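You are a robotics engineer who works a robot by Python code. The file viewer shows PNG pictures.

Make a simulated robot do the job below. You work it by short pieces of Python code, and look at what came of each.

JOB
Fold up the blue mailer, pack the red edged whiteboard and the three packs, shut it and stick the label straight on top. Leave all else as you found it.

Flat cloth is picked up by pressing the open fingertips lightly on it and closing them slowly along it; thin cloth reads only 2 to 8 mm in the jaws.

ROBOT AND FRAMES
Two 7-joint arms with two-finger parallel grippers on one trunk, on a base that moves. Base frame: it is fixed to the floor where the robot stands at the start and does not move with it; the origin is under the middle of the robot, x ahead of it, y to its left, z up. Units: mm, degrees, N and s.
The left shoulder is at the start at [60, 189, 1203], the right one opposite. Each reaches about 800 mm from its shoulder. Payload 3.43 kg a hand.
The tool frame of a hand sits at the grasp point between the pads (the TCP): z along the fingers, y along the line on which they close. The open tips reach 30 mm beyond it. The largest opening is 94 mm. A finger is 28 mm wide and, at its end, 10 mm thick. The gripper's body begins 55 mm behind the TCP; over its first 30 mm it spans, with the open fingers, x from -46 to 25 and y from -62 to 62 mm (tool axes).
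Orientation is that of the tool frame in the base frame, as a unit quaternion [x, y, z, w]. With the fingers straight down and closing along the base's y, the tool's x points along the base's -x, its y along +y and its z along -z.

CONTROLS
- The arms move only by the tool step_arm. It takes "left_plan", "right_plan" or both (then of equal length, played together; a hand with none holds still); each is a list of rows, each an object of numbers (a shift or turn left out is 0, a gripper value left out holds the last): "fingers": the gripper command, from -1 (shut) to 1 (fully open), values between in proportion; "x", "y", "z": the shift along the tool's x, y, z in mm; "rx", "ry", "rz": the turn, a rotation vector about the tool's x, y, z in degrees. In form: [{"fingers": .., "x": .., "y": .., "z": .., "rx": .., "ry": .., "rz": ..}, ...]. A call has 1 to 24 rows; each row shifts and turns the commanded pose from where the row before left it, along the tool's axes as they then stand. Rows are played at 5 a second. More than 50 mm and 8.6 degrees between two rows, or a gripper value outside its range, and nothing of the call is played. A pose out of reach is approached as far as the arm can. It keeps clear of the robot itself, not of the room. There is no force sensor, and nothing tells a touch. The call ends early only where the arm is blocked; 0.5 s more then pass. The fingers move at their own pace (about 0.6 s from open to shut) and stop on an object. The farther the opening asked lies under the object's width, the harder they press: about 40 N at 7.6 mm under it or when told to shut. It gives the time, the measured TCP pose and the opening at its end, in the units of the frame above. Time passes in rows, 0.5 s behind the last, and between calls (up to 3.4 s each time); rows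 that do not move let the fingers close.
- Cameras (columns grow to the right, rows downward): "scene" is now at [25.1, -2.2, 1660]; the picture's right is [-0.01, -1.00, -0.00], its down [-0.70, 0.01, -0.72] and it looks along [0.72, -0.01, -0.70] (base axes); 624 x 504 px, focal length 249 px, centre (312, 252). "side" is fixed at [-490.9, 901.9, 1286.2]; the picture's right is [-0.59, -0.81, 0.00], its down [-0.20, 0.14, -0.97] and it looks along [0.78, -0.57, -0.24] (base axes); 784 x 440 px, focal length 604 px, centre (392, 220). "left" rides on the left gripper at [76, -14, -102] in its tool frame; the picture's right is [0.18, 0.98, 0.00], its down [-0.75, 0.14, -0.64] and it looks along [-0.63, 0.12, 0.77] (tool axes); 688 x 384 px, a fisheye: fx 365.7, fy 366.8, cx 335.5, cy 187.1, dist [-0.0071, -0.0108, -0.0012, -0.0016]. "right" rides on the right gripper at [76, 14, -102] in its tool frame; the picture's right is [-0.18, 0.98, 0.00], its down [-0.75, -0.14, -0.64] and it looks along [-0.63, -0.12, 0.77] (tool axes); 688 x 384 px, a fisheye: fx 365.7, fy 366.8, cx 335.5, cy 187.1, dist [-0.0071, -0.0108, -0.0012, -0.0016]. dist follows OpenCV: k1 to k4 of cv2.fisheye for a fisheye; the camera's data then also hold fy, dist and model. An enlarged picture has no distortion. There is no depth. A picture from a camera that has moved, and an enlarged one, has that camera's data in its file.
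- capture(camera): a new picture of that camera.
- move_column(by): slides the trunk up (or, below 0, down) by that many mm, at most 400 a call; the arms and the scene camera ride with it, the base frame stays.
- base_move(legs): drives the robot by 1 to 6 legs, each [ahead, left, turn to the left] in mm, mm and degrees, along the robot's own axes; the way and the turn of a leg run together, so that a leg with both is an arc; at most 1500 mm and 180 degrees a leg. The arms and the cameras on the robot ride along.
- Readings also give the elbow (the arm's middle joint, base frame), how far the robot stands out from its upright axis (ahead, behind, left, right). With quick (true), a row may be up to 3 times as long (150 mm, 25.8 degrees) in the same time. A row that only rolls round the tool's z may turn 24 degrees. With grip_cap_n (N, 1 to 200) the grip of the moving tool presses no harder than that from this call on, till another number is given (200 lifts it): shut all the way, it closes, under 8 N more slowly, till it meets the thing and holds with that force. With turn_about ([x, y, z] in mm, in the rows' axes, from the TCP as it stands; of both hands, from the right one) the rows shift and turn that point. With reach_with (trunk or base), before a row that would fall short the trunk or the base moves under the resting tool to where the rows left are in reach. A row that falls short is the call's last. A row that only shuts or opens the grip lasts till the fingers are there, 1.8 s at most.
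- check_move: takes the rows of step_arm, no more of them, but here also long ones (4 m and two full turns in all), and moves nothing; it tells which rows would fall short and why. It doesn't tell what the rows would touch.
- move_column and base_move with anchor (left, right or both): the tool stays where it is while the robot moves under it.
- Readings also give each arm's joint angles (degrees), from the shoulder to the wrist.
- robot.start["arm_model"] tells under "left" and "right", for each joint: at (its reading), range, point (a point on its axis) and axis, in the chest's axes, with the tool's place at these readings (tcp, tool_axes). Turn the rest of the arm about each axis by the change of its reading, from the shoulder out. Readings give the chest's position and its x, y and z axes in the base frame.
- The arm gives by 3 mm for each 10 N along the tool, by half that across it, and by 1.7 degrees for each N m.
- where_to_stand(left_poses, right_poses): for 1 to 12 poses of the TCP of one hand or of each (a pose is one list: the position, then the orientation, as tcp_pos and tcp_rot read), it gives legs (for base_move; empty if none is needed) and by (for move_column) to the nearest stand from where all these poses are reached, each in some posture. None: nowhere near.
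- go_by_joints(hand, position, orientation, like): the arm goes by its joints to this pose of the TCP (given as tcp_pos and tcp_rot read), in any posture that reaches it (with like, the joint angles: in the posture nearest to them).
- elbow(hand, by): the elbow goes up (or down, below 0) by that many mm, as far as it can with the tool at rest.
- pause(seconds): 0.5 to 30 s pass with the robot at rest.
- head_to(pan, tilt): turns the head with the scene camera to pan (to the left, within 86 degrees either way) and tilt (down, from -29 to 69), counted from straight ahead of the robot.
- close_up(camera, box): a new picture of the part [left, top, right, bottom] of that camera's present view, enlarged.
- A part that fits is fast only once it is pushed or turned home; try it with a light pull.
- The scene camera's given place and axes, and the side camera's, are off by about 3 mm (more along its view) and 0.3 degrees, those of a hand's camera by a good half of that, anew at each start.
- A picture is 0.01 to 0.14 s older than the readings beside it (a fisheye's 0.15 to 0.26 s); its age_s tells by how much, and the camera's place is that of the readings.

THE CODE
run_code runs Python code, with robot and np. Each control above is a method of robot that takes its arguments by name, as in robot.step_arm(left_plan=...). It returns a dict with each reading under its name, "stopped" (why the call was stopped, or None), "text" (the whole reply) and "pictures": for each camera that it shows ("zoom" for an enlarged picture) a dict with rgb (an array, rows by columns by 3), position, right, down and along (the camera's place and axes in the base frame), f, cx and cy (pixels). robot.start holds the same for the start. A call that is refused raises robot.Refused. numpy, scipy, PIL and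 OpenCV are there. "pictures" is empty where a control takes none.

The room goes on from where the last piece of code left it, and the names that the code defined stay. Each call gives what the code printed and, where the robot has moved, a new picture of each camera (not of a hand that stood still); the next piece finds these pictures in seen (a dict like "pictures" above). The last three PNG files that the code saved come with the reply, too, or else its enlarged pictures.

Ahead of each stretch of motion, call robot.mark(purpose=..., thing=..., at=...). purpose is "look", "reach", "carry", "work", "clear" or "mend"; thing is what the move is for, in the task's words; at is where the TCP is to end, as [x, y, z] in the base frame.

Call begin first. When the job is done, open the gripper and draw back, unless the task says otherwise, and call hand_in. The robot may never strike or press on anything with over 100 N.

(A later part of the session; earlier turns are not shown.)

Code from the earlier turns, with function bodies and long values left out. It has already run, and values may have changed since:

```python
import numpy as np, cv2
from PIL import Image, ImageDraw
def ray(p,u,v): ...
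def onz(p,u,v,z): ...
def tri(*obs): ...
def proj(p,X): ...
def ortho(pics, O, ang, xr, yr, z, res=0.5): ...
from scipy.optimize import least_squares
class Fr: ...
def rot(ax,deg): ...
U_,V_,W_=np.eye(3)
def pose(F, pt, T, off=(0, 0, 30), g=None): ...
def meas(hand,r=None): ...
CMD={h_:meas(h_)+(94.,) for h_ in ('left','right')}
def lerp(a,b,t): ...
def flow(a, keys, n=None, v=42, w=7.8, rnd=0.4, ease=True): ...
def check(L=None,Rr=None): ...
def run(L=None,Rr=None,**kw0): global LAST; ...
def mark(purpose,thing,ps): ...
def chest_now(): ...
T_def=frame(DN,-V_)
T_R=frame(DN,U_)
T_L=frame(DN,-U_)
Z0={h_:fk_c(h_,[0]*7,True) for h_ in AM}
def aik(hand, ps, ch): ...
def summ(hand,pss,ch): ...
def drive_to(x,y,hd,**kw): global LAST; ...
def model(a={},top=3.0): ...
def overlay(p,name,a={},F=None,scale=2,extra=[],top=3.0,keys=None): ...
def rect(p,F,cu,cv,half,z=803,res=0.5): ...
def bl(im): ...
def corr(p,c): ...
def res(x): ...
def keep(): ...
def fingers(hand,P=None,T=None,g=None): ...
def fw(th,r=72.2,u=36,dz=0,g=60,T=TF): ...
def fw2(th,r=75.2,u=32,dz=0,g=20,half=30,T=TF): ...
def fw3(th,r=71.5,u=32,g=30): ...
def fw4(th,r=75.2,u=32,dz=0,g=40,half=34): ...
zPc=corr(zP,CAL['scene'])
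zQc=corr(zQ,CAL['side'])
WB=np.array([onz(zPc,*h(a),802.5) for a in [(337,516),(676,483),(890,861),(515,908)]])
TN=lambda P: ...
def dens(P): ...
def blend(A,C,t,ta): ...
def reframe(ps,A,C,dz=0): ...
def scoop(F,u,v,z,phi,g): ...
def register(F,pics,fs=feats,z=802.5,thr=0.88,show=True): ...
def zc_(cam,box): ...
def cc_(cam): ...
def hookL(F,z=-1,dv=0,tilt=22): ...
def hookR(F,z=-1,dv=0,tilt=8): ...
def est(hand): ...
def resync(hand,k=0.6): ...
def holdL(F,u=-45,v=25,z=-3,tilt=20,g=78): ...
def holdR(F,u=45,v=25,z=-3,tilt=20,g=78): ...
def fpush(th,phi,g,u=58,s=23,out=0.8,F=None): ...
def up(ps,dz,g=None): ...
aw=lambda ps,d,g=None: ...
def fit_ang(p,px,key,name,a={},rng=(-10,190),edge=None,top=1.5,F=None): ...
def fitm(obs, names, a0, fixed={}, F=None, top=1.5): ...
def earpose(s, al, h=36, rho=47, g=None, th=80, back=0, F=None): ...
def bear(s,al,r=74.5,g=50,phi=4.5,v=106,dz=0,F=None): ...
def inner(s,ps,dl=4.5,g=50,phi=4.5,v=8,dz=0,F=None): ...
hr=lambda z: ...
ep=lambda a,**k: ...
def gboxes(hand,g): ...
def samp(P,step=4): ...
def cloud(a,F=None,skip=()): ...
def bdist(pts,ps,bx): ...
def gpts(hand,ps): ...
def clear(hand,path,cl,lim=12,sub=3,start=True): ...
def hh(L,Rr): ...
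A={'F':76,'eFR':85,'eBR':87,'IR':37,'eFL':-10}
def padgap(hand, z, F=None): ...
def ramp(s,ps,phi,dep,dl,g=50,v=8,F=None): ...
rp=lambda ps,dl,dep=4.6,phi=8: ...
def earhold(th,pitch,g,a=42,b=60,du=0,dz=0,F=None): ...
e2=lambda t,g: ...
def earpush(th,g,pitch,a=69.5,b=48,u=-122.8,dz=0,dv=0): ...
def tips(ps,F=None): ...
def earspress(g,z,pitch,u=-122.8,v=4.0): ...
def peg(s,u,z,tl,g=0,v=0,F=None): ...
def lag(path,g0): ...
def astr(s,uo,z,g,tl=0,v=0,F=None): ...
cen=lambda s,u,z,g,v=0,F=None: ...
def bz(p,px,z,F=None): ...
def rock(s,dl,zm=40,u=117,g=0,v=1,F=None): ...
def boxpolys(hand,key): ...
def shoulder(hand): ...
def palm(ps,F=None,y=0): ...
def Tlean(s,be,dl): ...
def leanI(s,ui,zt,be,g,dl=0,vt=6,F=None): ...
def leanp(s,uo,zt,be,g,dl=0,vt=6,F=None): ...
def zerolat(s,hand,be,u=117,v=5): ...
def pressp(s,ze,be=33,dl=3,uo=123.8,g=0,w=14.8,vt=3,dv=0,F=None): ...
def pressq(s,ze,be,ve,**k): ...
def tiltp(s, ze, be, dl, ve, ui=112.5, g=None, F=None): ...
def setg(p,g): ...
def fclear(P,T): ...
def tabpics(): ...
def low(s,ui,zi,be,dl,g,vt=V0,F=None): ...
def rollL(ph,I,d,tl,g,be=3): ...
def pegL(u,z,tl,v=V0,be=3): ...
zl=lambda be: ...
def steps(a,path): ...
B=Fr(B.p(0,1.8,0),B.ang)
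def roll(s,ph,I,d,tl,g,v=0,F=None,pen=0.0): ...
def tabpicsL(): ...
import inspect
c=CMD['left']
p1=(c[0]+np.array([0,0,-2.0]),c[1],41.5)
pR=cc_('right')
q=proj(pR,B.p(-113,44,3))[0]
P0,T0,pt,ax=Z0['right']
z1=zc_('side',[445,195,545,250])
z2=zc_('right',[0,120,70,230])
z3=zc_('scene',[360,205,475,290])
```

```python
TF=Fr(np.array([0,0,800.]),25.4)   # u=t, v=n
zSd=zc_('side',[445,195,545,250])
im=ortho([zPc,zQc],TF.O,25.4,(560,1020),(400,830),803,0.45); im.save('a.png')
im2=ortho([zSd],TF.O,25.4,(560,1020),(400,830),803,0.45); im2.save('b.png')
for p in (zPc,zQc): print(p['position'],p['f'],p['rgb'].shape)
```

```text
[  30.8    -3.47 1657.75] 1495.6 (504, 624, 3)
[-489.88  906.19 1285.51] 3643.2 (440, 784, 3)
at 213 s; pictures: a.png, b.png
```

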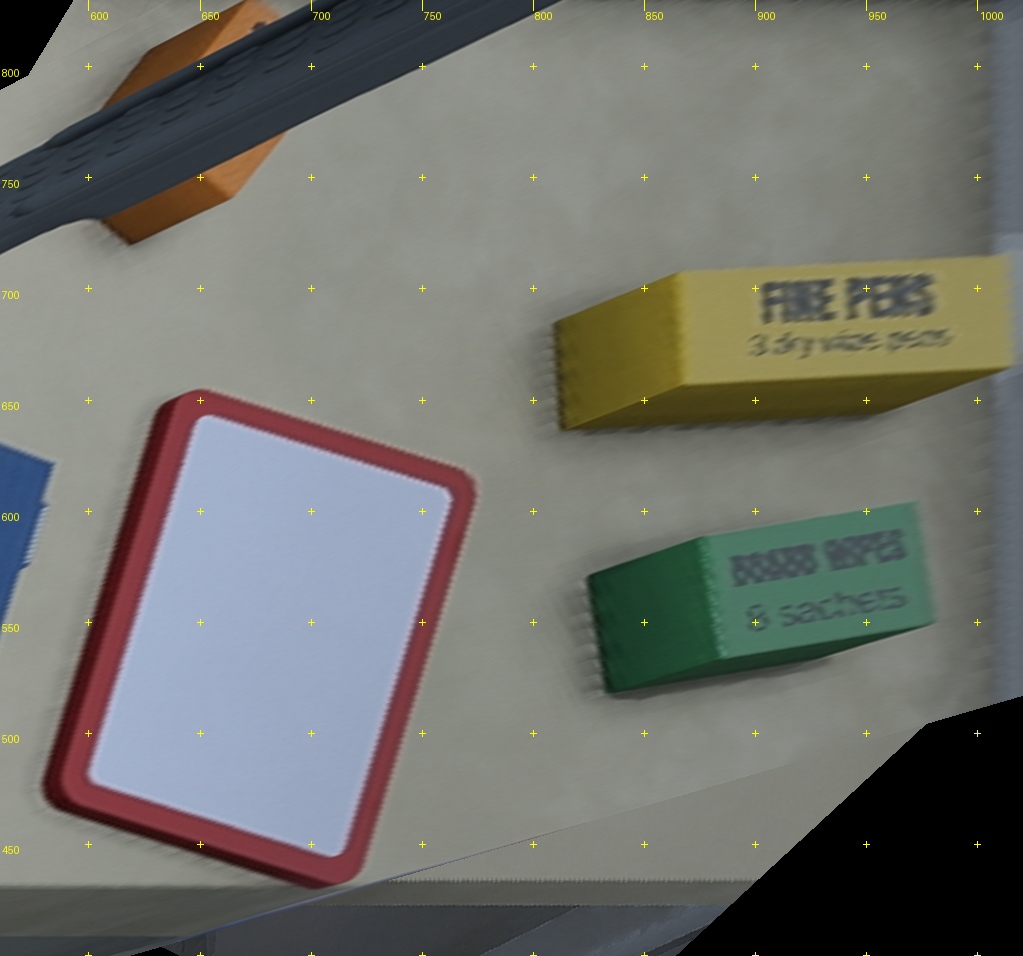

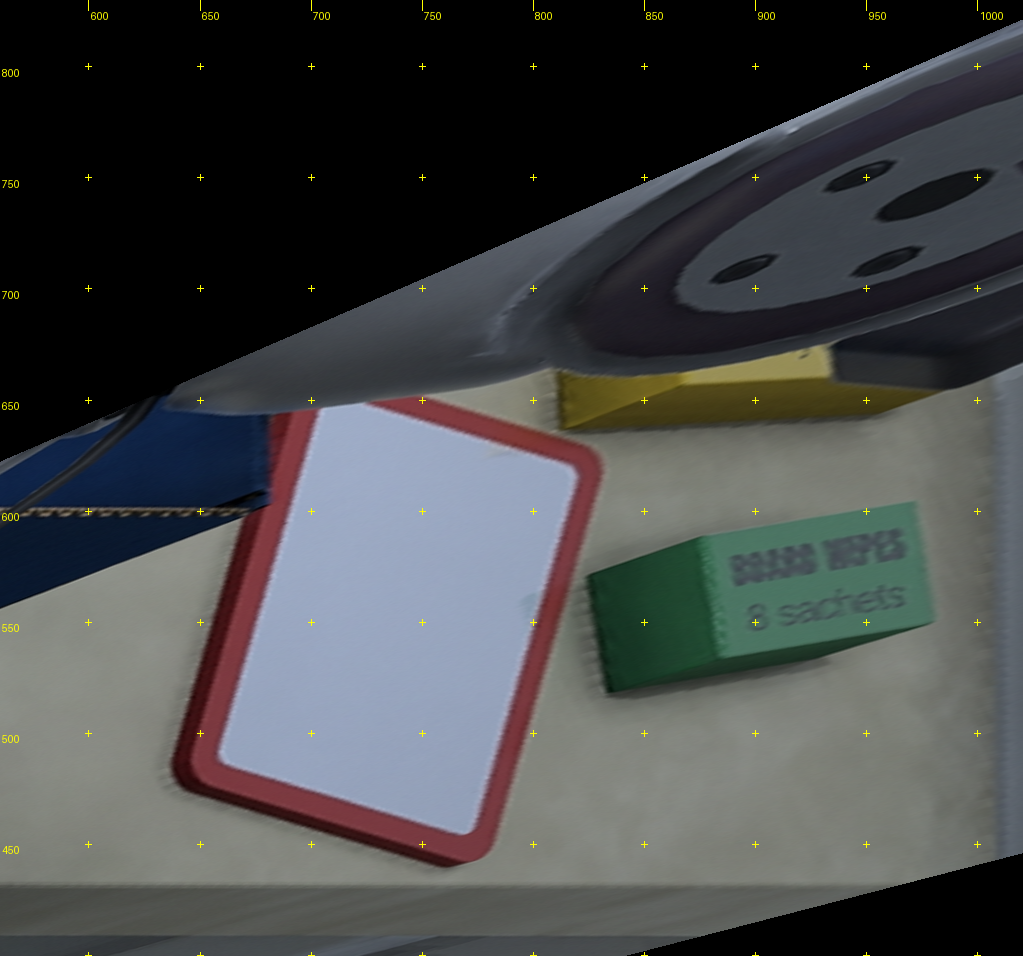

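```python
print(T_def,T_R,T_L)
px2tn=lambda x,y:(560+x*.45,830-y*.45)
cs=np.array([px2tn(488,868),px2tn(611,446),px2tn(307,355),px2tn(184,777)]);cen_=cs.mean(0);print(cen_)
WF=Fr(TF.p(cen_[0],cen_[1],0),25.4-16.3)
TW=np.array([[-1,0,0],[0,1,0],[0,0,-1.]]).T   # x=-u,y=+v,z=down
rect=lambda F,a,b,z:F.p(np.array([(-a,-b,z),(a,-b,z),(a,b,z),(-a,b,z)],float))
zr=zc_('right',[0,120,70,230])
im=overlay(zr,None,{},keys=[],extra=[rect(WF,71.4,99,3)],scale=1);im.save('r.png')
im=overlay(zSd,None,{},keys=[],extra=[rect(WF,71.4,99,3)],scale=1);im.save('d.png')
def dragp(F,z,g=90,v=12,ln=15): return pose(F,(0,v,z),rot(V_,ln)@TW,off=(-13,0,30),g=g)
WF2=Fr(TF.p(742,487,0),25.4+12)
TP=rot(U_,90)@TW
print(TP)
def pinchW(F,d=22,z=2.3,g=40,psi=0,u=0,th=0): return pose(F,(u,-99+d,z),rot(W_,psi)@rot(U_,-th)@TP,off=(0,0,30),g=g)
ch=chest_now()
summ('right',[dragp(WF,3),dragp(WF2,3),pinchW(WF2,-25),pinchW(WF2),pinchW(WF2,psi=10),pinchW(WF2,-25,psi=10)],ch)
def layp(al,th,g,d=22,u0=-108,v=0,F=None):
    F=F or B;a,t=np.radians(al),np.radians(th)
    E1=np.array([u0+198*np.cos(a),v,3+198*np.sin(a)])
    T=rot(V_,90-th)@T_def
    return pose(F,E1,T,off=(0,-g/2,30-d),g=g)
print(layp(24.5,24.5,3)[1].T@B.M)
summ('right',[up(layp(24.5,24.5,3),100),layp(24.5,24.5,3),layp(18,50,40),layp(13,70,60),layp(7.3,82,88)],ch)
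```

```text
[[ 0. -1. -0.]
 [-1.  0. -0.]
 [ 0.  0. -1.]] [[ 1.  0. -0.]
 [ 0. -1. -0.]
 [ 0.  0. -1.]] [[-1.  0. -0.]
 [ 0.  1. -0.]
 [ 0. -0. -1.]]
[738.88 554.82]
[[-1.  0.  0.]
 [ 0.  0.  1.]
 [ 0.  1. -0.]]
  right (11, array([33., 49., 71., 14., 18., 53., 58.]), array([33., 68.,  9., 77., 26., 34., 48.]))
  right (12, array([36., 39., 79., 22., 12., 53., 30.]), array([36., 66.,  6., 90., 18., 31., 22.]))
  right NONE
  right (13, array([  87.,   85.,   74.,    5., -102.,  -93.,  106.]), array([  87.,  106.,    1.,   81., -102.,  -88.,   82.]))
  right (7, array([  85.,   91.,   64.,    4., -109.,  -97.,  111.]), array([  85.,   91.,   43.,   36., -110.,  -93.,   99.]))
  right NONE
[[-0.   -1.    0.  ]
 [-0.41 -0.    0.91]
 [-0.91  0.   -0.41]]
  right (9, array([   3.,   28.,   71.,   46., -110.,  -74.,  125.]), array([   3.,   55.,   12.,   95., -105.,  -69.,  109.]))
  right (12, array([   3.,   50.,   78.,   19., -110.,  -74.,  125.]), array([   3.,   75.,    5.,   87., -102.,  -67.,  103.]))
  right (17, array([ -6.,  32.,  89.,  19.,  53.,  53., -36.]), array([  -6.,   65.,    3.,   98., -105.,  -42.,  112.]))
  right (15, array([-16.,  30.,  93.,  10.,  28.,  45.,  -8.]), array([-16.,  58.,  13.,  91.,  56.,  24., -41.]))
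  right (15, array([-23.,  38.,  89.,   4.,  11.,  46.,  12.]), array([-23.,  62.,  12.,  86.,  24.,  19.,  -3.]))
at 213 s; pictures: r.png, d.png
```

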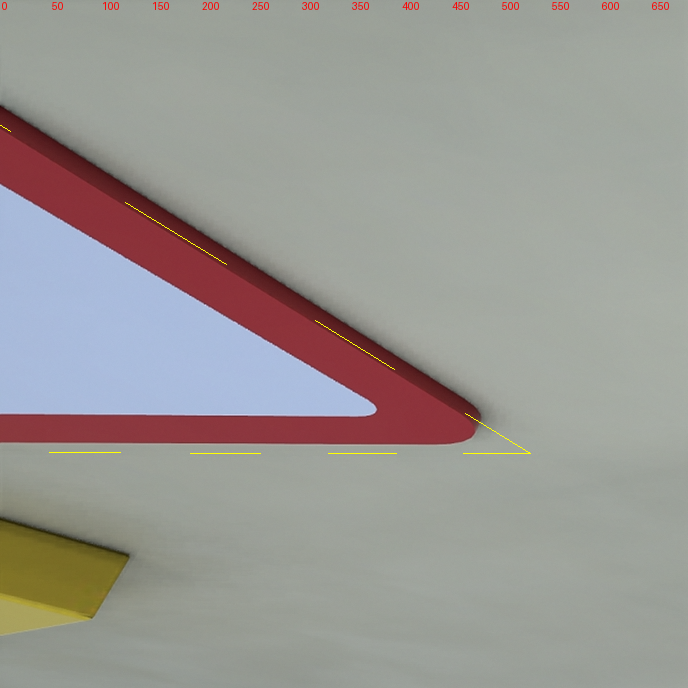

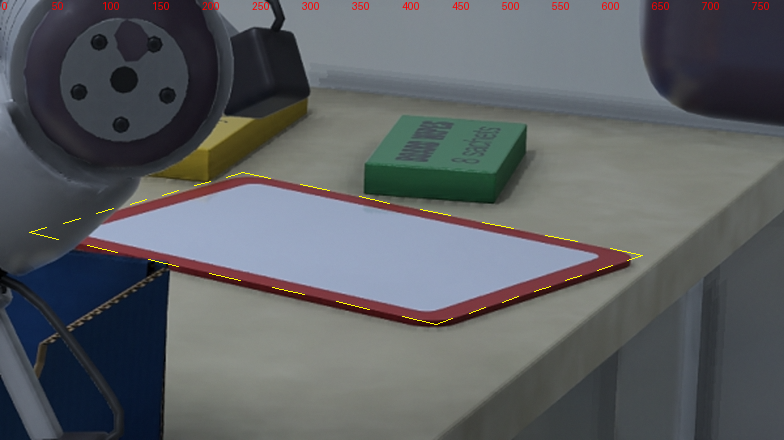

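```python
from scipy.optimize import minimize
def simdrag(mu,phi0,dphi,c0,c1,off=(0,12),N=(10,10),n=14,mg=1.2):
    c=np.array(c0,float);th=np.radians(-16.3);R2=lambda a:np.array([[np.cos(a),-np.sin(a)],[np.sin(a),np.cos(a)]])
    def fing(s):
        cc=np.array(c0)+s*(np.array(c1)-np.array(c0));a=np.radians(-16.3+s*dphi);m=cc+R2(a)@np.array(off);d=R2(a+np.radians(phi0))@np.array([50,0]);return np.array([m+d,m-d])
    for i in range(n):
        f0,f1=fing(i/n),fing((i+1)/n)
        C=np.array([c+R2(th)@np.array(q) for q in [(-71,-99),(71,-99),(71,99),(-71,99)]])
        for a,b in((0,3),(1,2)):
            if C[a,1]<435: C[a]=C[a]+(C[b]-C[a])*(435-C[a,1])/(C[b,1]-C[a,1])
        Amat=np.vstack([np.ones(4),(C-c).T]);rhs=np.array([sum(N)+mg,*(np.array(N)@(f0-c))]);Nj=np.clip(np.linalg.pinv(Amat)@rhs,0,None)
        vel=lambda P,x:x[:2]+x[2]/100*np.stack([-(P-c)[:,1],(P-c)[:,0]],1)
        J=lambda x:mu*Nj@np.sqrt((vel(C,x)**2).sum(1)+1e-3)+np.array(N)@np.sqrt(((vel(f0,x)-(f1-f0))**2).sum(1)+1e-3)
        x=minimize(J,np.array([*(f1-f0).mean(0),0]),method='BFGS').x;c=c+x[:2];th+=x[2]/100
    return c.round(0),round(np.degrees(th),1)
for mu in (0.3,0.45,0.6,0.8):
    print(mu,[simdrag(mu,ph,30,(739,555),(742,487)) for ph in (0,30,90)])
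for ang in (12,5,0,-5):
  for psi in (0,10):
    F_=Fr(TF.p(742,487,0),25.4+ang)
    s=[aik('right',pinchW(F_,d,psi=psi),ch) for d in (-20,22)];print(ang,psi,[(len(x),x[0].round(0),x[-1].round(0)) if len(x) else None for x in s])
```

```text
0.3 [(array([742., 487.]), np.float64(13.2)), (array([742., 487.]), np.float64(13.3)), (array([742., 487.]), np.float64(13.3))]
0.45 [(array([740., 490.]), np.float64(9.6)), (array([741., 488.]), np.float64(11.8)), (array([742., 487.]), np.float64(12.9))]
0.6 [(array([737., 503.]), np.float64(-5.5)), (array([732., 497.]), np.float64(-0.4)), (array([742., 488.]), np.float64(11.0))]
0.8 [(array([736., 511.]), np.float64(-13.2)), (array([730., 508.]), np.float64(-10.0)), (array([737., 508.]), np.float64(-5.8))]
12 0 [(14, array([  95.,   87.,   71.,    4., -109.,  -96.,  107.]), array([  95.,  114.,  -15.,   87., -110.,  -88.,   84.])), (13, array([  87.,   85.,   74.,    5., -102.,  -93.,  106.]), array([  87.,  106.,    1.,   81., -102.,  -88.,   82.]))]
12 10 [(10, array([  92.,   92.,   59.,    7., -116., -100.,  110.]), array([  92.,  102.,   11.,   62., -117.,  -92.,   94.])), (11, array([  85.,   91.,   64.,    4., -109.,  -97.,  111.]), array([  85.,  101.,   13.,   63., -110.,  -91.,   92.]))]
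5 0 [(14, array([  97.,   82.,   81.,    5., -106.,  -93.,  102.]), array([  97.,  106.,    1.,   86., -105.,  -86.,   76.])), (15, array([ 88.,  81.,  81.,   8., -97., -91., 100.]), array([ 88., 117., -19.,  98., -96., -88.,  74.]))]
5 10 [(13, array([  95.,   87.,   72.,    3., -112.,  -97.,  107.]), array([  95.,  106.,    2.,   78., -113.,  -88.,   84.])), (12, array([  87.,   85.,   73.,    6., -105.,  -94.,  105.]), array([  87.,  100.,   14.,   72., -105.,  -88.,   84.]))]
0 0 [(15, array([  99.,   80.,   87.,    5., -102.,  -92.,   98.]), array([  99.,  108.,    1.,   92., -102.,  -86.,   70.])), (15, array([ 89.,  80.,  89.,   3., -92., -90.,  98.]), array([ 89., 103.,  11.,  86., -92., -89.,  70.]))]
0 10 [(14, array([  97.,   83.,   80.,    3., -109.,  -95.,  103.]), array([  97.,  106.,    3.,   84., -110.,  -86.,   79.])), (13, array([  88.,   82.,   79.,    7., -101.,  -92.,  102.]), array([  88.,  102.,   11.,   79., -101.,  -88.,   78.]))]
-5 0 [(17, array([101.,  78.,  92.,   5., -99., -91.,  94.]), array([101., 121., -23., 108., -98., -86.,  64.])), (16, array([ 89.,  78.,  93.,   5., -87., -90.,  94.]), array([ 89., 108.,   4.,  94., -87., -91.,  64.]))]
-5 10 [(15, array([  98.,   81.,   86.,    3., -107.,  -93.,  100.]), array([  98.,  107.,    2.,   89., -106.,  -85.,   73.])), (14, array([ 88.,  80.,  84.,   8., -97., -91.,  98.]), array([ 88., 105.,   5.,  88., -96., -88.,  72.]))]
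at 213 s; pictures: none, as the robot has not moved
```

```python
A['IL']=180
def dragp(F,z,g=90,v=12,be=30,ph=30): return pose(F,(0,v,z),rot(W_,ph)@rot(U_,be)@T_def,off=(13,0,30),g=g)
cL_=CMD['left'];cR_=CMD['right']
m=meas('left');k0=(m[0]+B.d((-1,1,3)),cL_[1],48)
k1=(k0[0]-k0[1][:,2]*30+np.array([0,0,22.]),k0[1],60)
k2=leanI(-1,95,112,32,60,8,0)
parkL=pose(B,(-290,10,170),rot(W_,-20)@rot(U_,22)@T_def,g=40)
Lp=[lerp(cL_,k0,0.5),k0]+flow(k0,[k1,k2,parkL],n=13)
r1=(cR_[0]-cR_[1][:,2]*20+np.array([0,0,45.]),cR_[1],45)
r2=dragp(WF,85,g=85);r2=(r2[0]-0.35*(r2[0]-r1[0])*np.array([1,1,0]),r2[1],r2[2]);r2=(r2[0],lerp(r1,r2,0.7)[1],80)
pre=dragp(WF,22)
Rp=[cR_,setg(cR_,35)]+flow(setg(cR_,35),[r1,r2,pre],n=13)
print(steps(cL_,Lp));print(steps(cR_,Rp))
cl=cloud(A);clear('left',Lp[1:],cl,start=False);clear('right',Rp,cl);check(Lp,Rp)
summ('right',[pre,dragp(Fr(TF.p(742,487,0),25.4+6),0)],ch);summ('left',[k1,k2,parkL],ch)
```

```text
[(7, 0.0), (7, 0.0), (15, 0.0), (26, 0.5), (18, 4.5), (13, 4.9), (13, 4.9), (21, 4.8), (26, 3.8), (26, 3.4), (26, 3.3), (26, 3.3), (26, 3.3), (26, 3.3), (12, 1.5)]
[(0, 0.0), (0, 0.0), (18, 0.0), (33, 0.1), (31, 1.5), (33, 1.7), (33, 1.7), (33, 1.7), (33, 1.7), (33, 1.7), (33, 1.5), (33, 1.3), (33, 1.2), (33, 1.2), (15, 0.6)]
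left near: {('tip-', 'base'): (8.1, 0), ('body', 'F'): (2.8, 0), ('wrist', 'F'): (10.6, 0), ('body', 'eFL'): (5.9, 0), ('tip-', 'eBL'): (10.8, 0), ('tip+', 'SL'): (11.2, 0), ('fin+', 'SL'): (7.6, 0), ('body', 'SL'): (2.5, 0), ('tip-', 'IL'): (7.2, 0), ('body', 'IL'): (-0.4, 0)}
right near: {('tip+', 'eFR'): (-1.3, 0), ('tip-', 'eFR'): (-1.7, 0), ('fin+', 'eFR'): (8.1, 0), ('fin-', 'eFR'): (8.1, 0), ('tip+', 'eBR'): (-1.3, 0), ('tip-', 'eBR'): (-1.7, 0), ('fin+', 'eBR'): (10.2, 0), ('fin-', 'eBR'): (10.2, 0), ('tip+', 'SR'): (1.7, 0), ('tip-', 'SR'): (-4.7, 0), ('fin+', 'SR'): (1.7, 0), ('fin-', 'SR'): (-4.7, 0), ('tip+', 'IR'): (-4.8, 0), ('tip-', 'IR'): (1.8, 0), ('fin+', 'IR'): (-4.8, 0), ('fin-', 'IR'): (1.8, 0)}
CHECK: every row is in reach
  right (23, array([  39.,   27.,   91.,   28.,   58.,   29., -107.]), array([ 39.,  65.,   2., 104., -69., -26.,  15.]))
  right (18, array([  48.,   31.,   92.,   25.,   48.,   42., -127.]), array([ 48.,  64.,  12.,  98., -98., -30.,  12.]))
  left (14, array([-24.,  12.,  90.,  70.,  59., -44., -44.]), array([-24.,  64.,   5., 129.,  43., -61., -18.]))
  left (15, array([-10., -13.,  92.,  79.,  62., -16., -52.]), array([-10.,  43.,   9., 134.,  23., -38., -10.]))
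  left (15, array([ 31., -13.,  93.,  55.,  29.,  34., -70.]), array([  31.,   35.,    6.,  120., -107.,  -17.,   62.]))
at 213 s; pictures: scene, side
```

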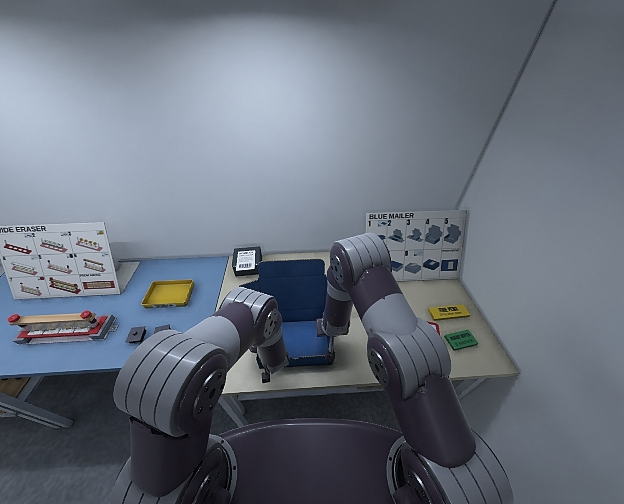

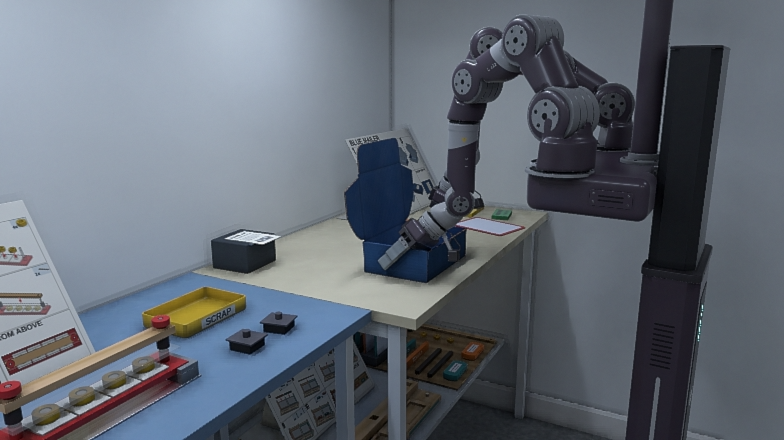

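```python
mark('reach','red edged whiteboard',pre)
run(Lp,Rp,grip_cap_n=200)
resync('left');resync('right')
zS=zc_('scene',[235,255,375,385]); Image.fromarray(zS['rgb']).save('s.png')
z1=zc_('side',[400,232,460,266]); Image.fromarray((np.clip((z1['rgb']/255.)**0.7,0,1)*255).astype(np.uint8)).save('d.png')
```

```text
left tip(box) [-288.26    9.63  167.52] err [ 1.68 -0.19 -2.42] rot err [-0.35 -0.06 -0.16] grip 40.3 q [32.0, 36.3, 2.1, 123.0, -102.5, -16.6, 56.8]
right tip(box) [442.42 -12.34  27.04] err [-0.71 -1.62 -1.58] rot err [ 0.54 -0.29 -0.35] grip 89.5 q [39.3, 65.9, 1.4, 106.9, -64.4, -27.6, 9.5]
t 217.1 chest [267.3, -233.3, 1201.9]
left read-cmd [ 1.68 -0.19 -2.42] cam-cmd [ 1.43 -1.   -2.85]
right read-cmd [-0.71 -1.62 -1.58] cam-cmd [ 1.19 -2.48 -1.76]
at 217 s; pictures: scene, right, left, side, s.png, d.png
```

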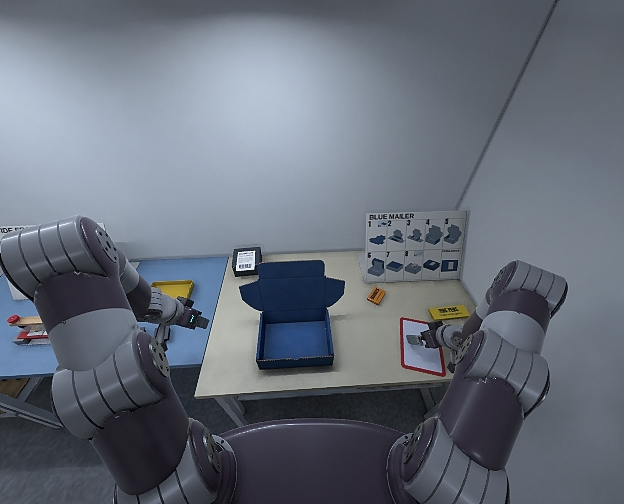

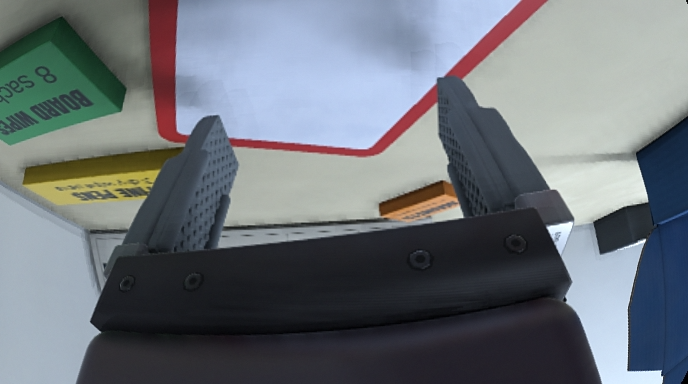

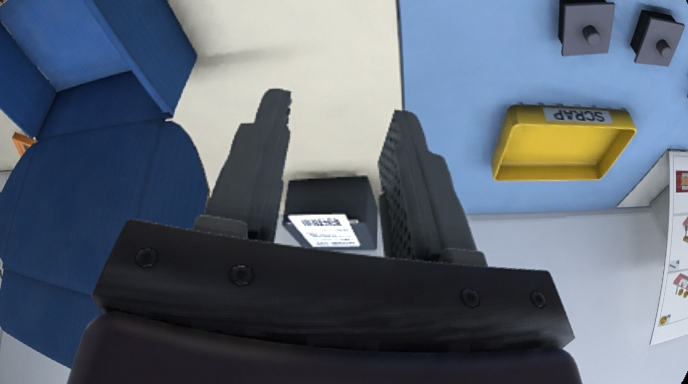

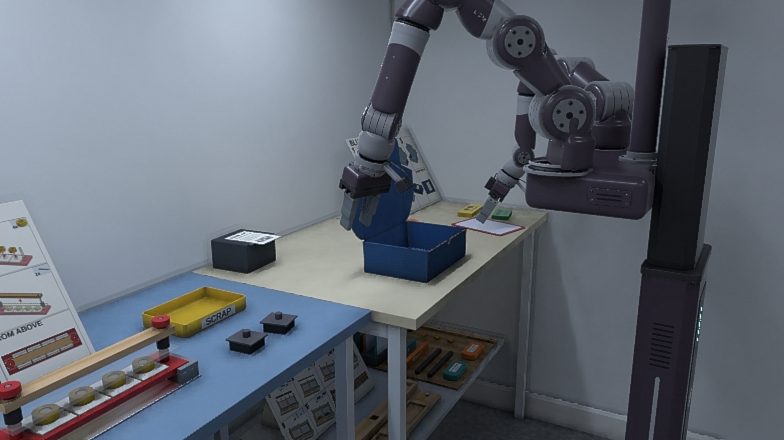

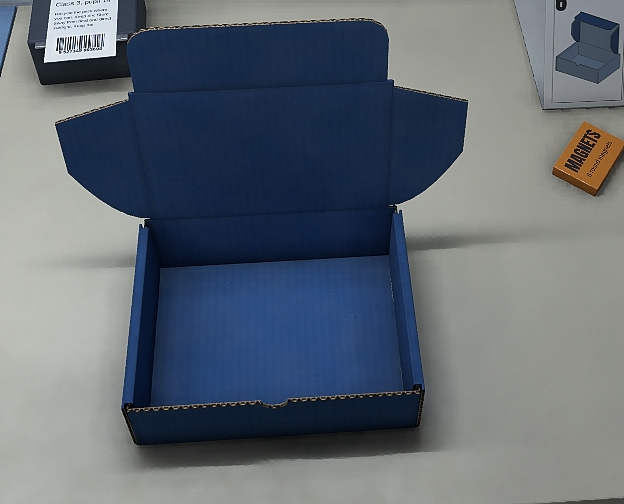

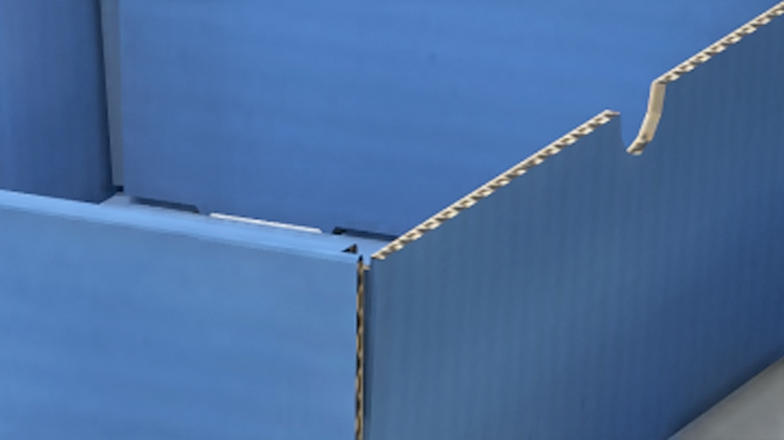

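```python
br=lambda z,g=0.65:Image.fromarray((np.clip((z['rgb']/255.)**g,0,1)*255).astype(np.uint8))
zl=zc_('scene',[250,312,302,364]);zr=zc_('scene',[300,310,350,362])
a=br(zl);b=br(zr);im=Image.new('RGB',(a.width+b.width,max(a.height,b.height)));im.paste(a,(0,0));im.paste(b,(a.width,0));im=im.resize((im.width*3//2,im.height*3//2),Image.BICUBIC);im.save('s.png')
z1=zc_('side',[404,240,434,256]); br(z1).resize((1176,660),Image.BICUBIC).save('d.png')
for pt in [(112.5,59,3),(112.5,59,4),(112.5,30,3)]: print(pt,proj(z1,B.p(*pt))*1.5)
pL=cc_('left');print(proj(pL,B.p(np.array([(112,44,3),(112,-44,3),(-117,-80,78),(-117,80,78.)]))))
z2=zc_('left',[0,20,110,130]); br(z2).save('l.png')
```

```text
(112.5, 59, 3) [[517.22 341.15]]
(112.5, 59, 4) [[517.3  332.81]]
(112.5, 30, 3) [[747.17 375.15]]
[[ 41.18  73.43]
 [  4.05  27.99]
 [ 60.04 -35.83]
 [163.69 111.05]]
at 217 s; pictures: s.png, d.png, l.png
```

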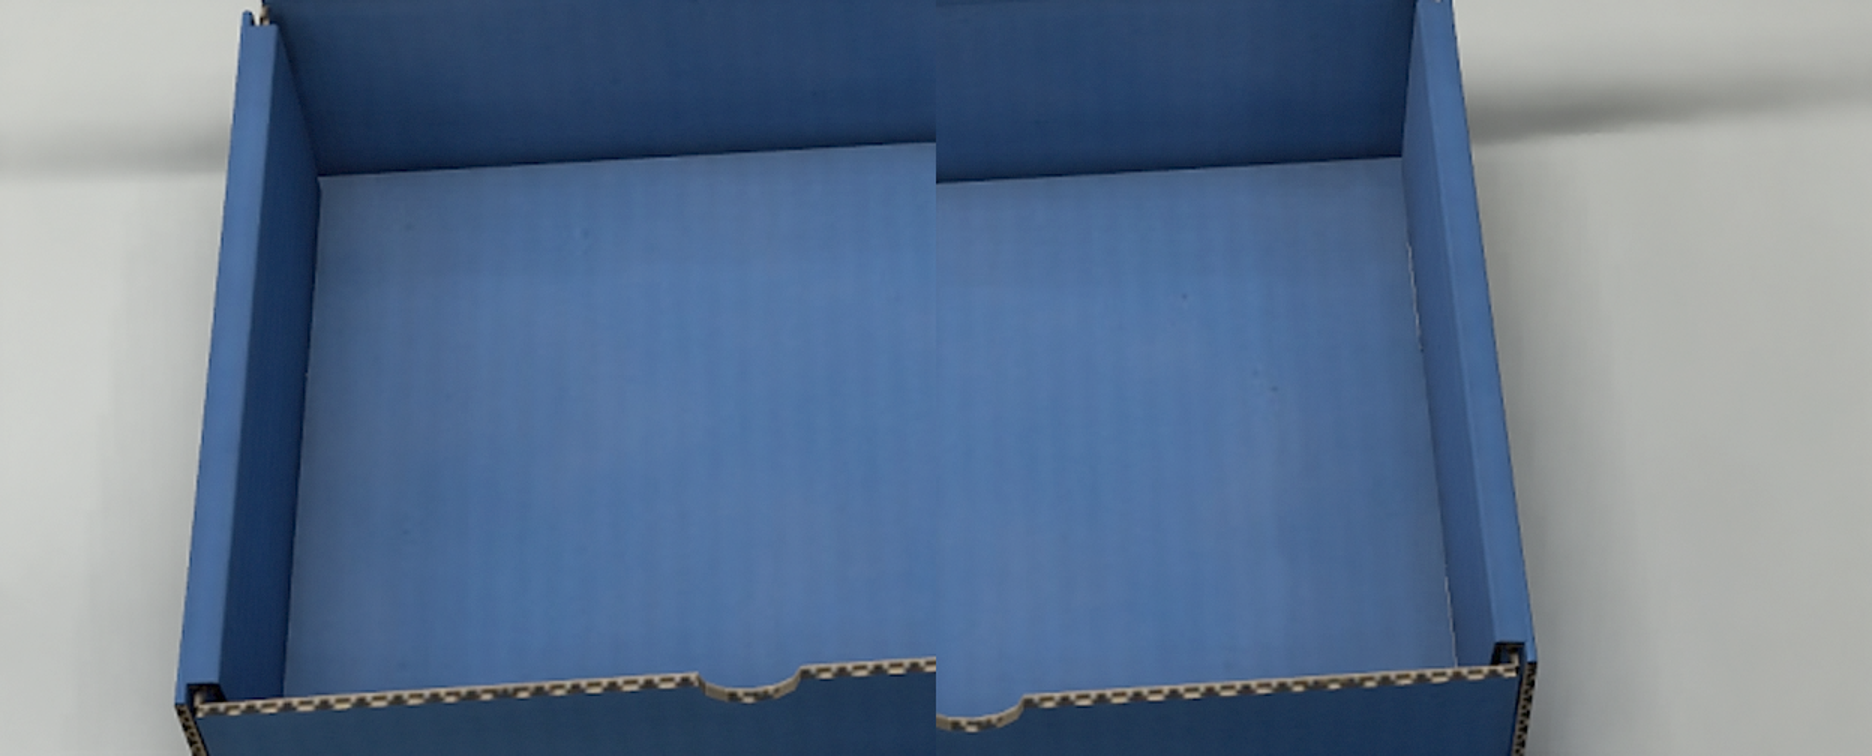

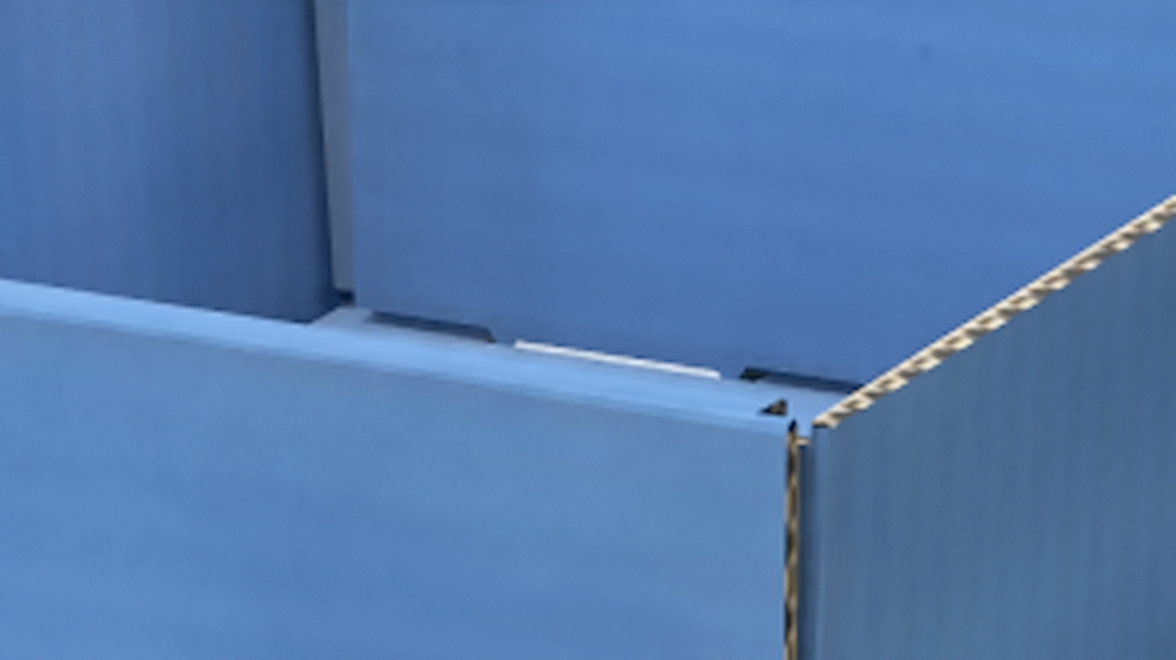

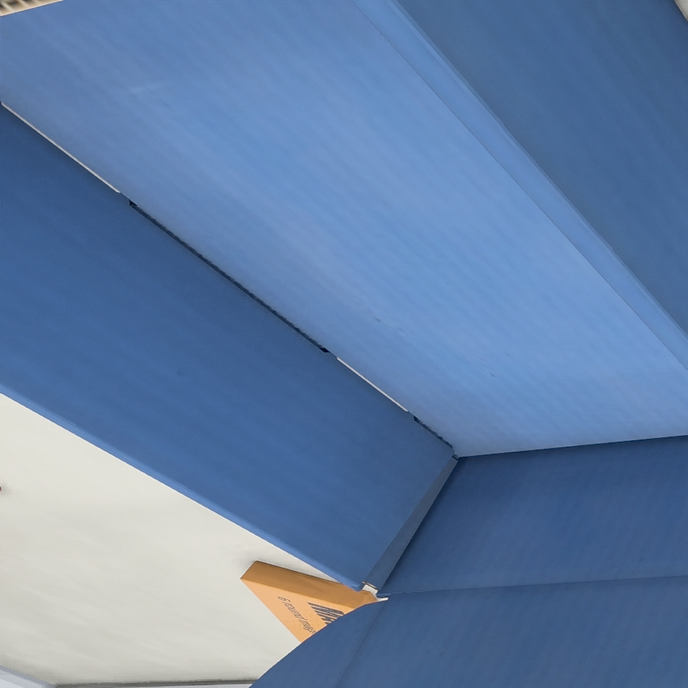

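```python
zS=zc_('scene',[235,255,375,385]);zD=zc_('side',[345,205,480,300])
def boxpolys(F,ab=82.5):
    vb=83.5+75*np.cos(np.radians(ab))
    return [F.p(np.array(P,float)) for P in [[(-112.5,-82,3),(112.5,-82,3),(112.5,82,3),(-112.5,82,3)],[(112.5,-80,78),(122,-80,78),(122,80,78),(112.5,80,78)],[(-112.5,-80,78),(-122,-80,78),(-122,80,78),(-112.5,80,78)],[(-117.5,-85,76.5),(117.5,-85,76.5),(117.5,-85,0),(-117.5,-85,0)],[(-122,-85,0),(-122,85,0),(-122,85,76.5),(-122,-85,76.5)]]]
bb=lambda z:dict(z,rgb=np.array(br(z,0.7)))
overlay(bb(zS),'s.png',A,top=1.5,keys=['Lid','T','fR','fL'],extra=boxpolys(B))
overlay(bb(zD),'d.png',A,top=1.5,keys=['Lid','T','fR','fL'],extra=boxpolys(B))
overlay(bb(cc_('left')),'l.png',A,top=1.5,keys=['Lid','T','fR','fL'],extra=boxpolys(B))
```

```text
at 217 s; pictures: s.png, d.png, l.png
```

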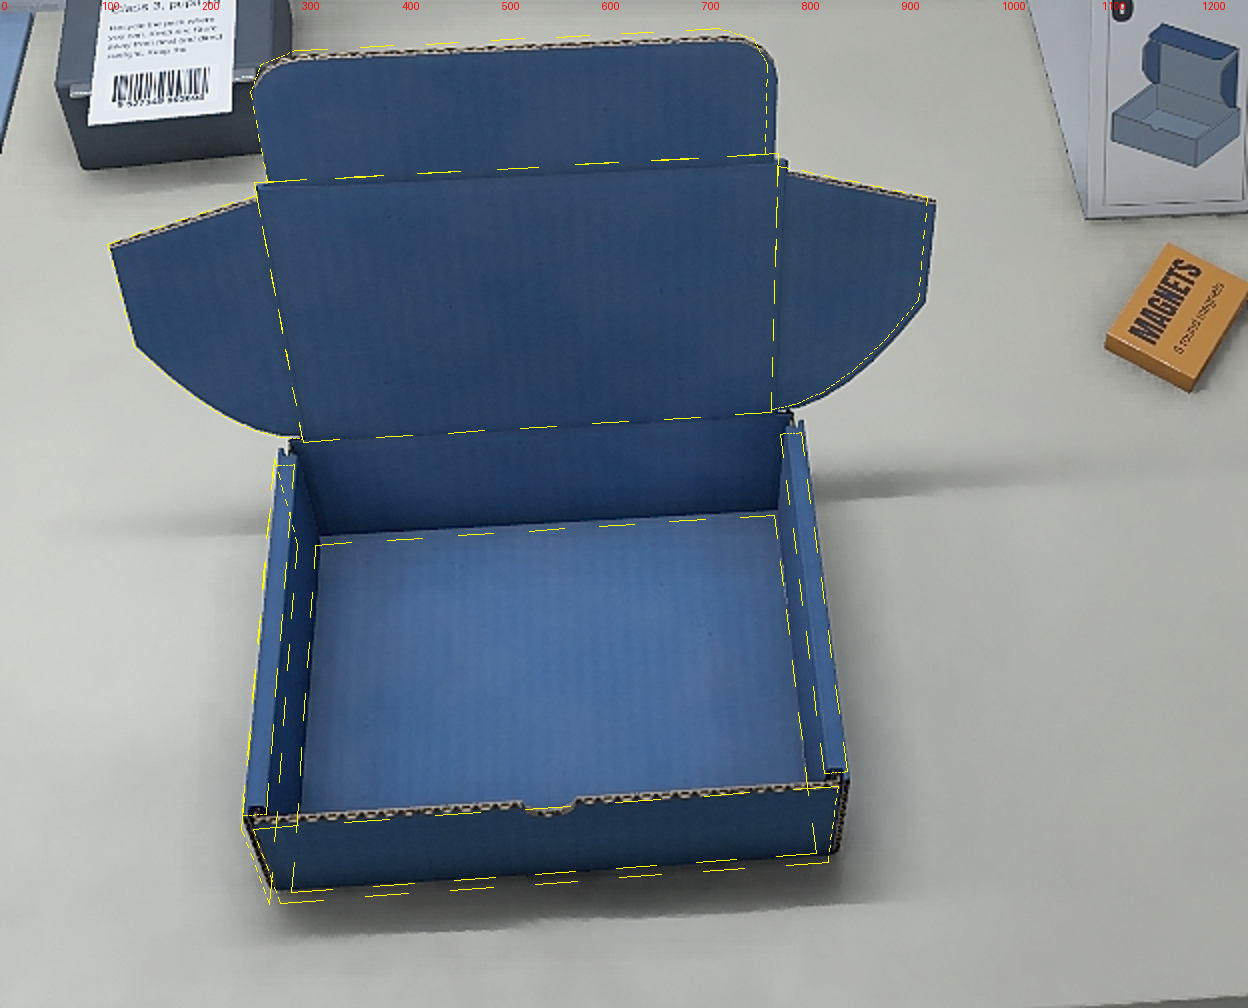

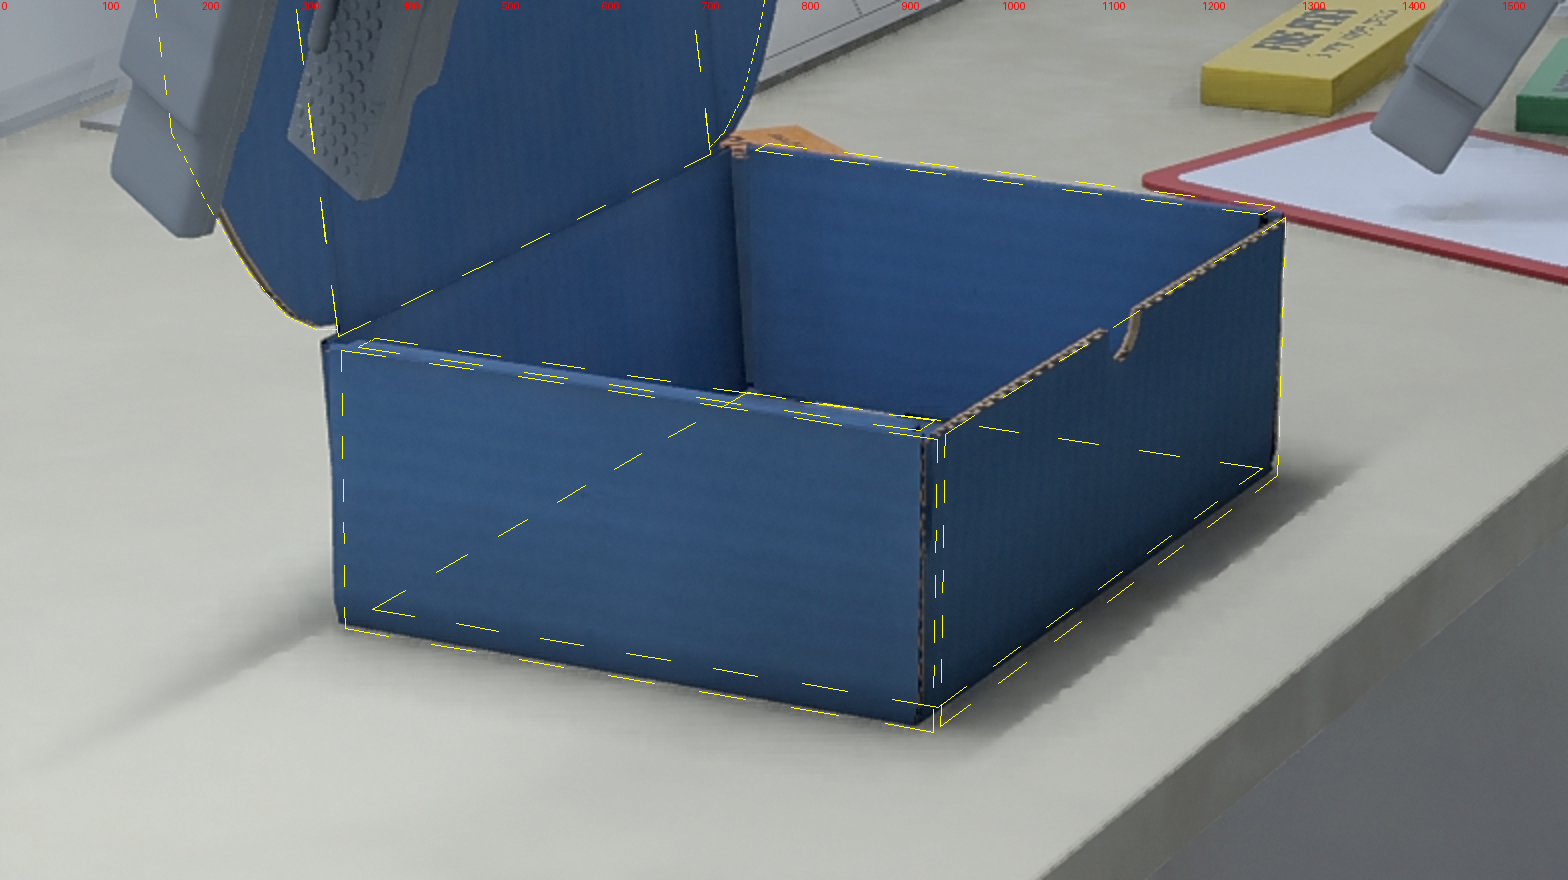

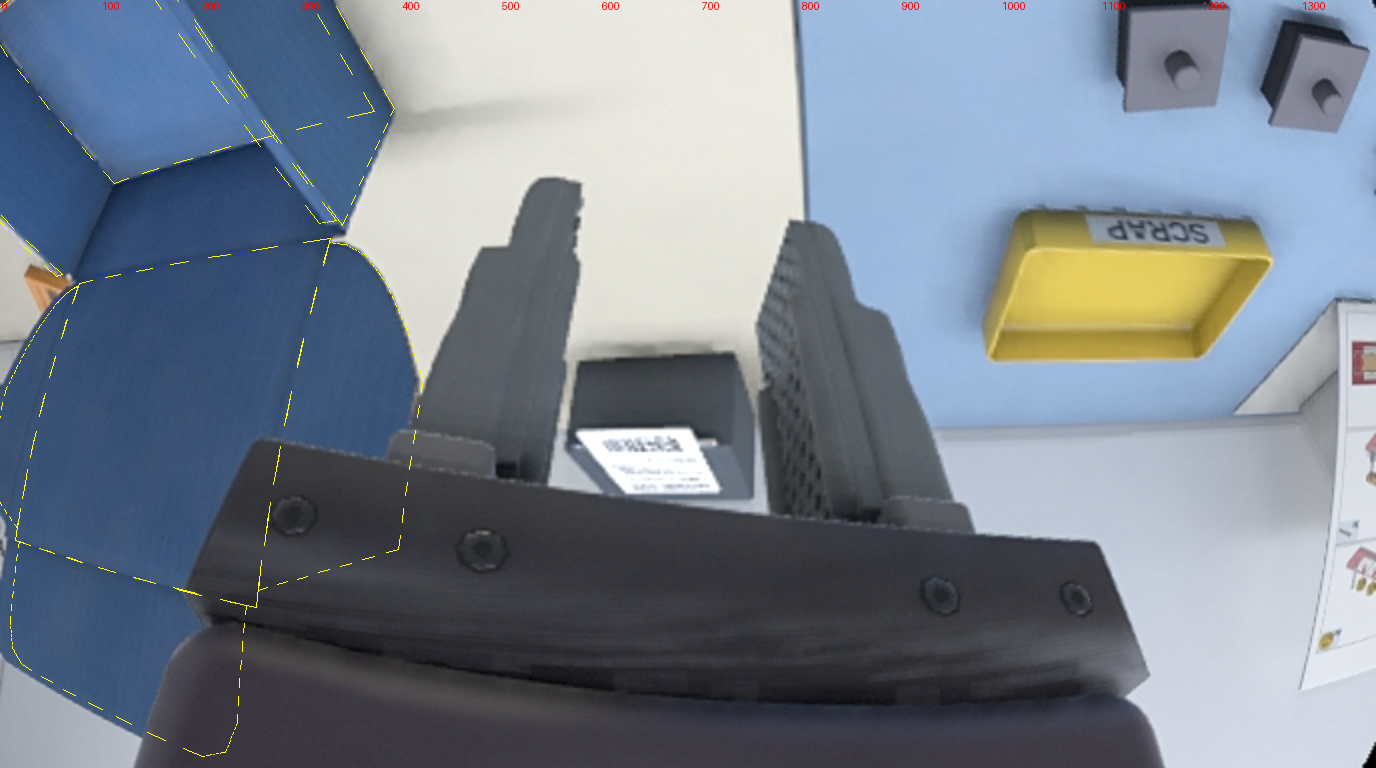

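```python
pLc=cc_('left')
obs=[(zS,(320,535),(-112,82,3)),(zS,(777,509),(112,82,3)),(zS,(832,853),(117.5,-84.5,0.5)),(zS,(280,889),(-117.5,-84.5,0.5)),
     (zD,(918,724),(-121.5,-85,0.5)),(zD,(337,622),(-121.5,85,0.5)),(zD,(923,441),(-122,-85,76.5)),(zD,(1274,469),(119,-84.5,0.5)),
     (pLc,(112,182),(112,82,3)),(pLc,(394,106),(-121.5,85,0.5))]
def fitB(obs,F0):
    def f(x):
        F=Fr(F0.O+np.array([x[0],x[1],0]),F0.ang+x[2]);r=[]
        for p,px,pt in obs:
            P=F.p(pt);o,d=ray(p,px[0]/2,px[1]/2);r+=list(np.cross(P-o,d))
        return r
    s=least_squares(f,[0,0,0.]);print(F0.M.T@np.array([*s.x[:2],0]),s.x[2],np.linalg.norm(s.fun.reshape(-1,3),axis=1).round(1))
    return Fr(F0.O+np.array([*s.x[:2],0]),F0.ang+s.x[2])
Bn=fitB(obs,B)
for sub in (obs[:4],obs[4:8],obs[8:]): fitB(sub,B)
for nm,a,b in [('lid top R',(zS,787/2,160/2),None)]: pass
overlay(bb(zS),'s.png',A,F=Bn,top=1.5,keys=['Lid','T','fR','fL'],extra=boxpolys(Bn))
overlay(bb(zD),'d.png',A,F=Bn,top=1.5,keys=['Lid','T','fR','fL'],extra=boxpolys(Bn))
```

```text
[1.13 2.57 0.  ] -0.5162943217689747 [1.6 1.4 2.3 1.7 1.  0.1 1.1 0.5 3.2 4.5]
[1.25 4.16 0.  ] -0.4252793123986417 [0.6 0.1 1.6 1.2]
[1.24 2.75 0.  ] -0.653726985258087 [0.7 0.2 1.1 0.5]
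[-0.86 -2.08  0.  ] -0.2719692971155735 [1.  0.7]
at 217 s; pictures: s.png, d.png
```

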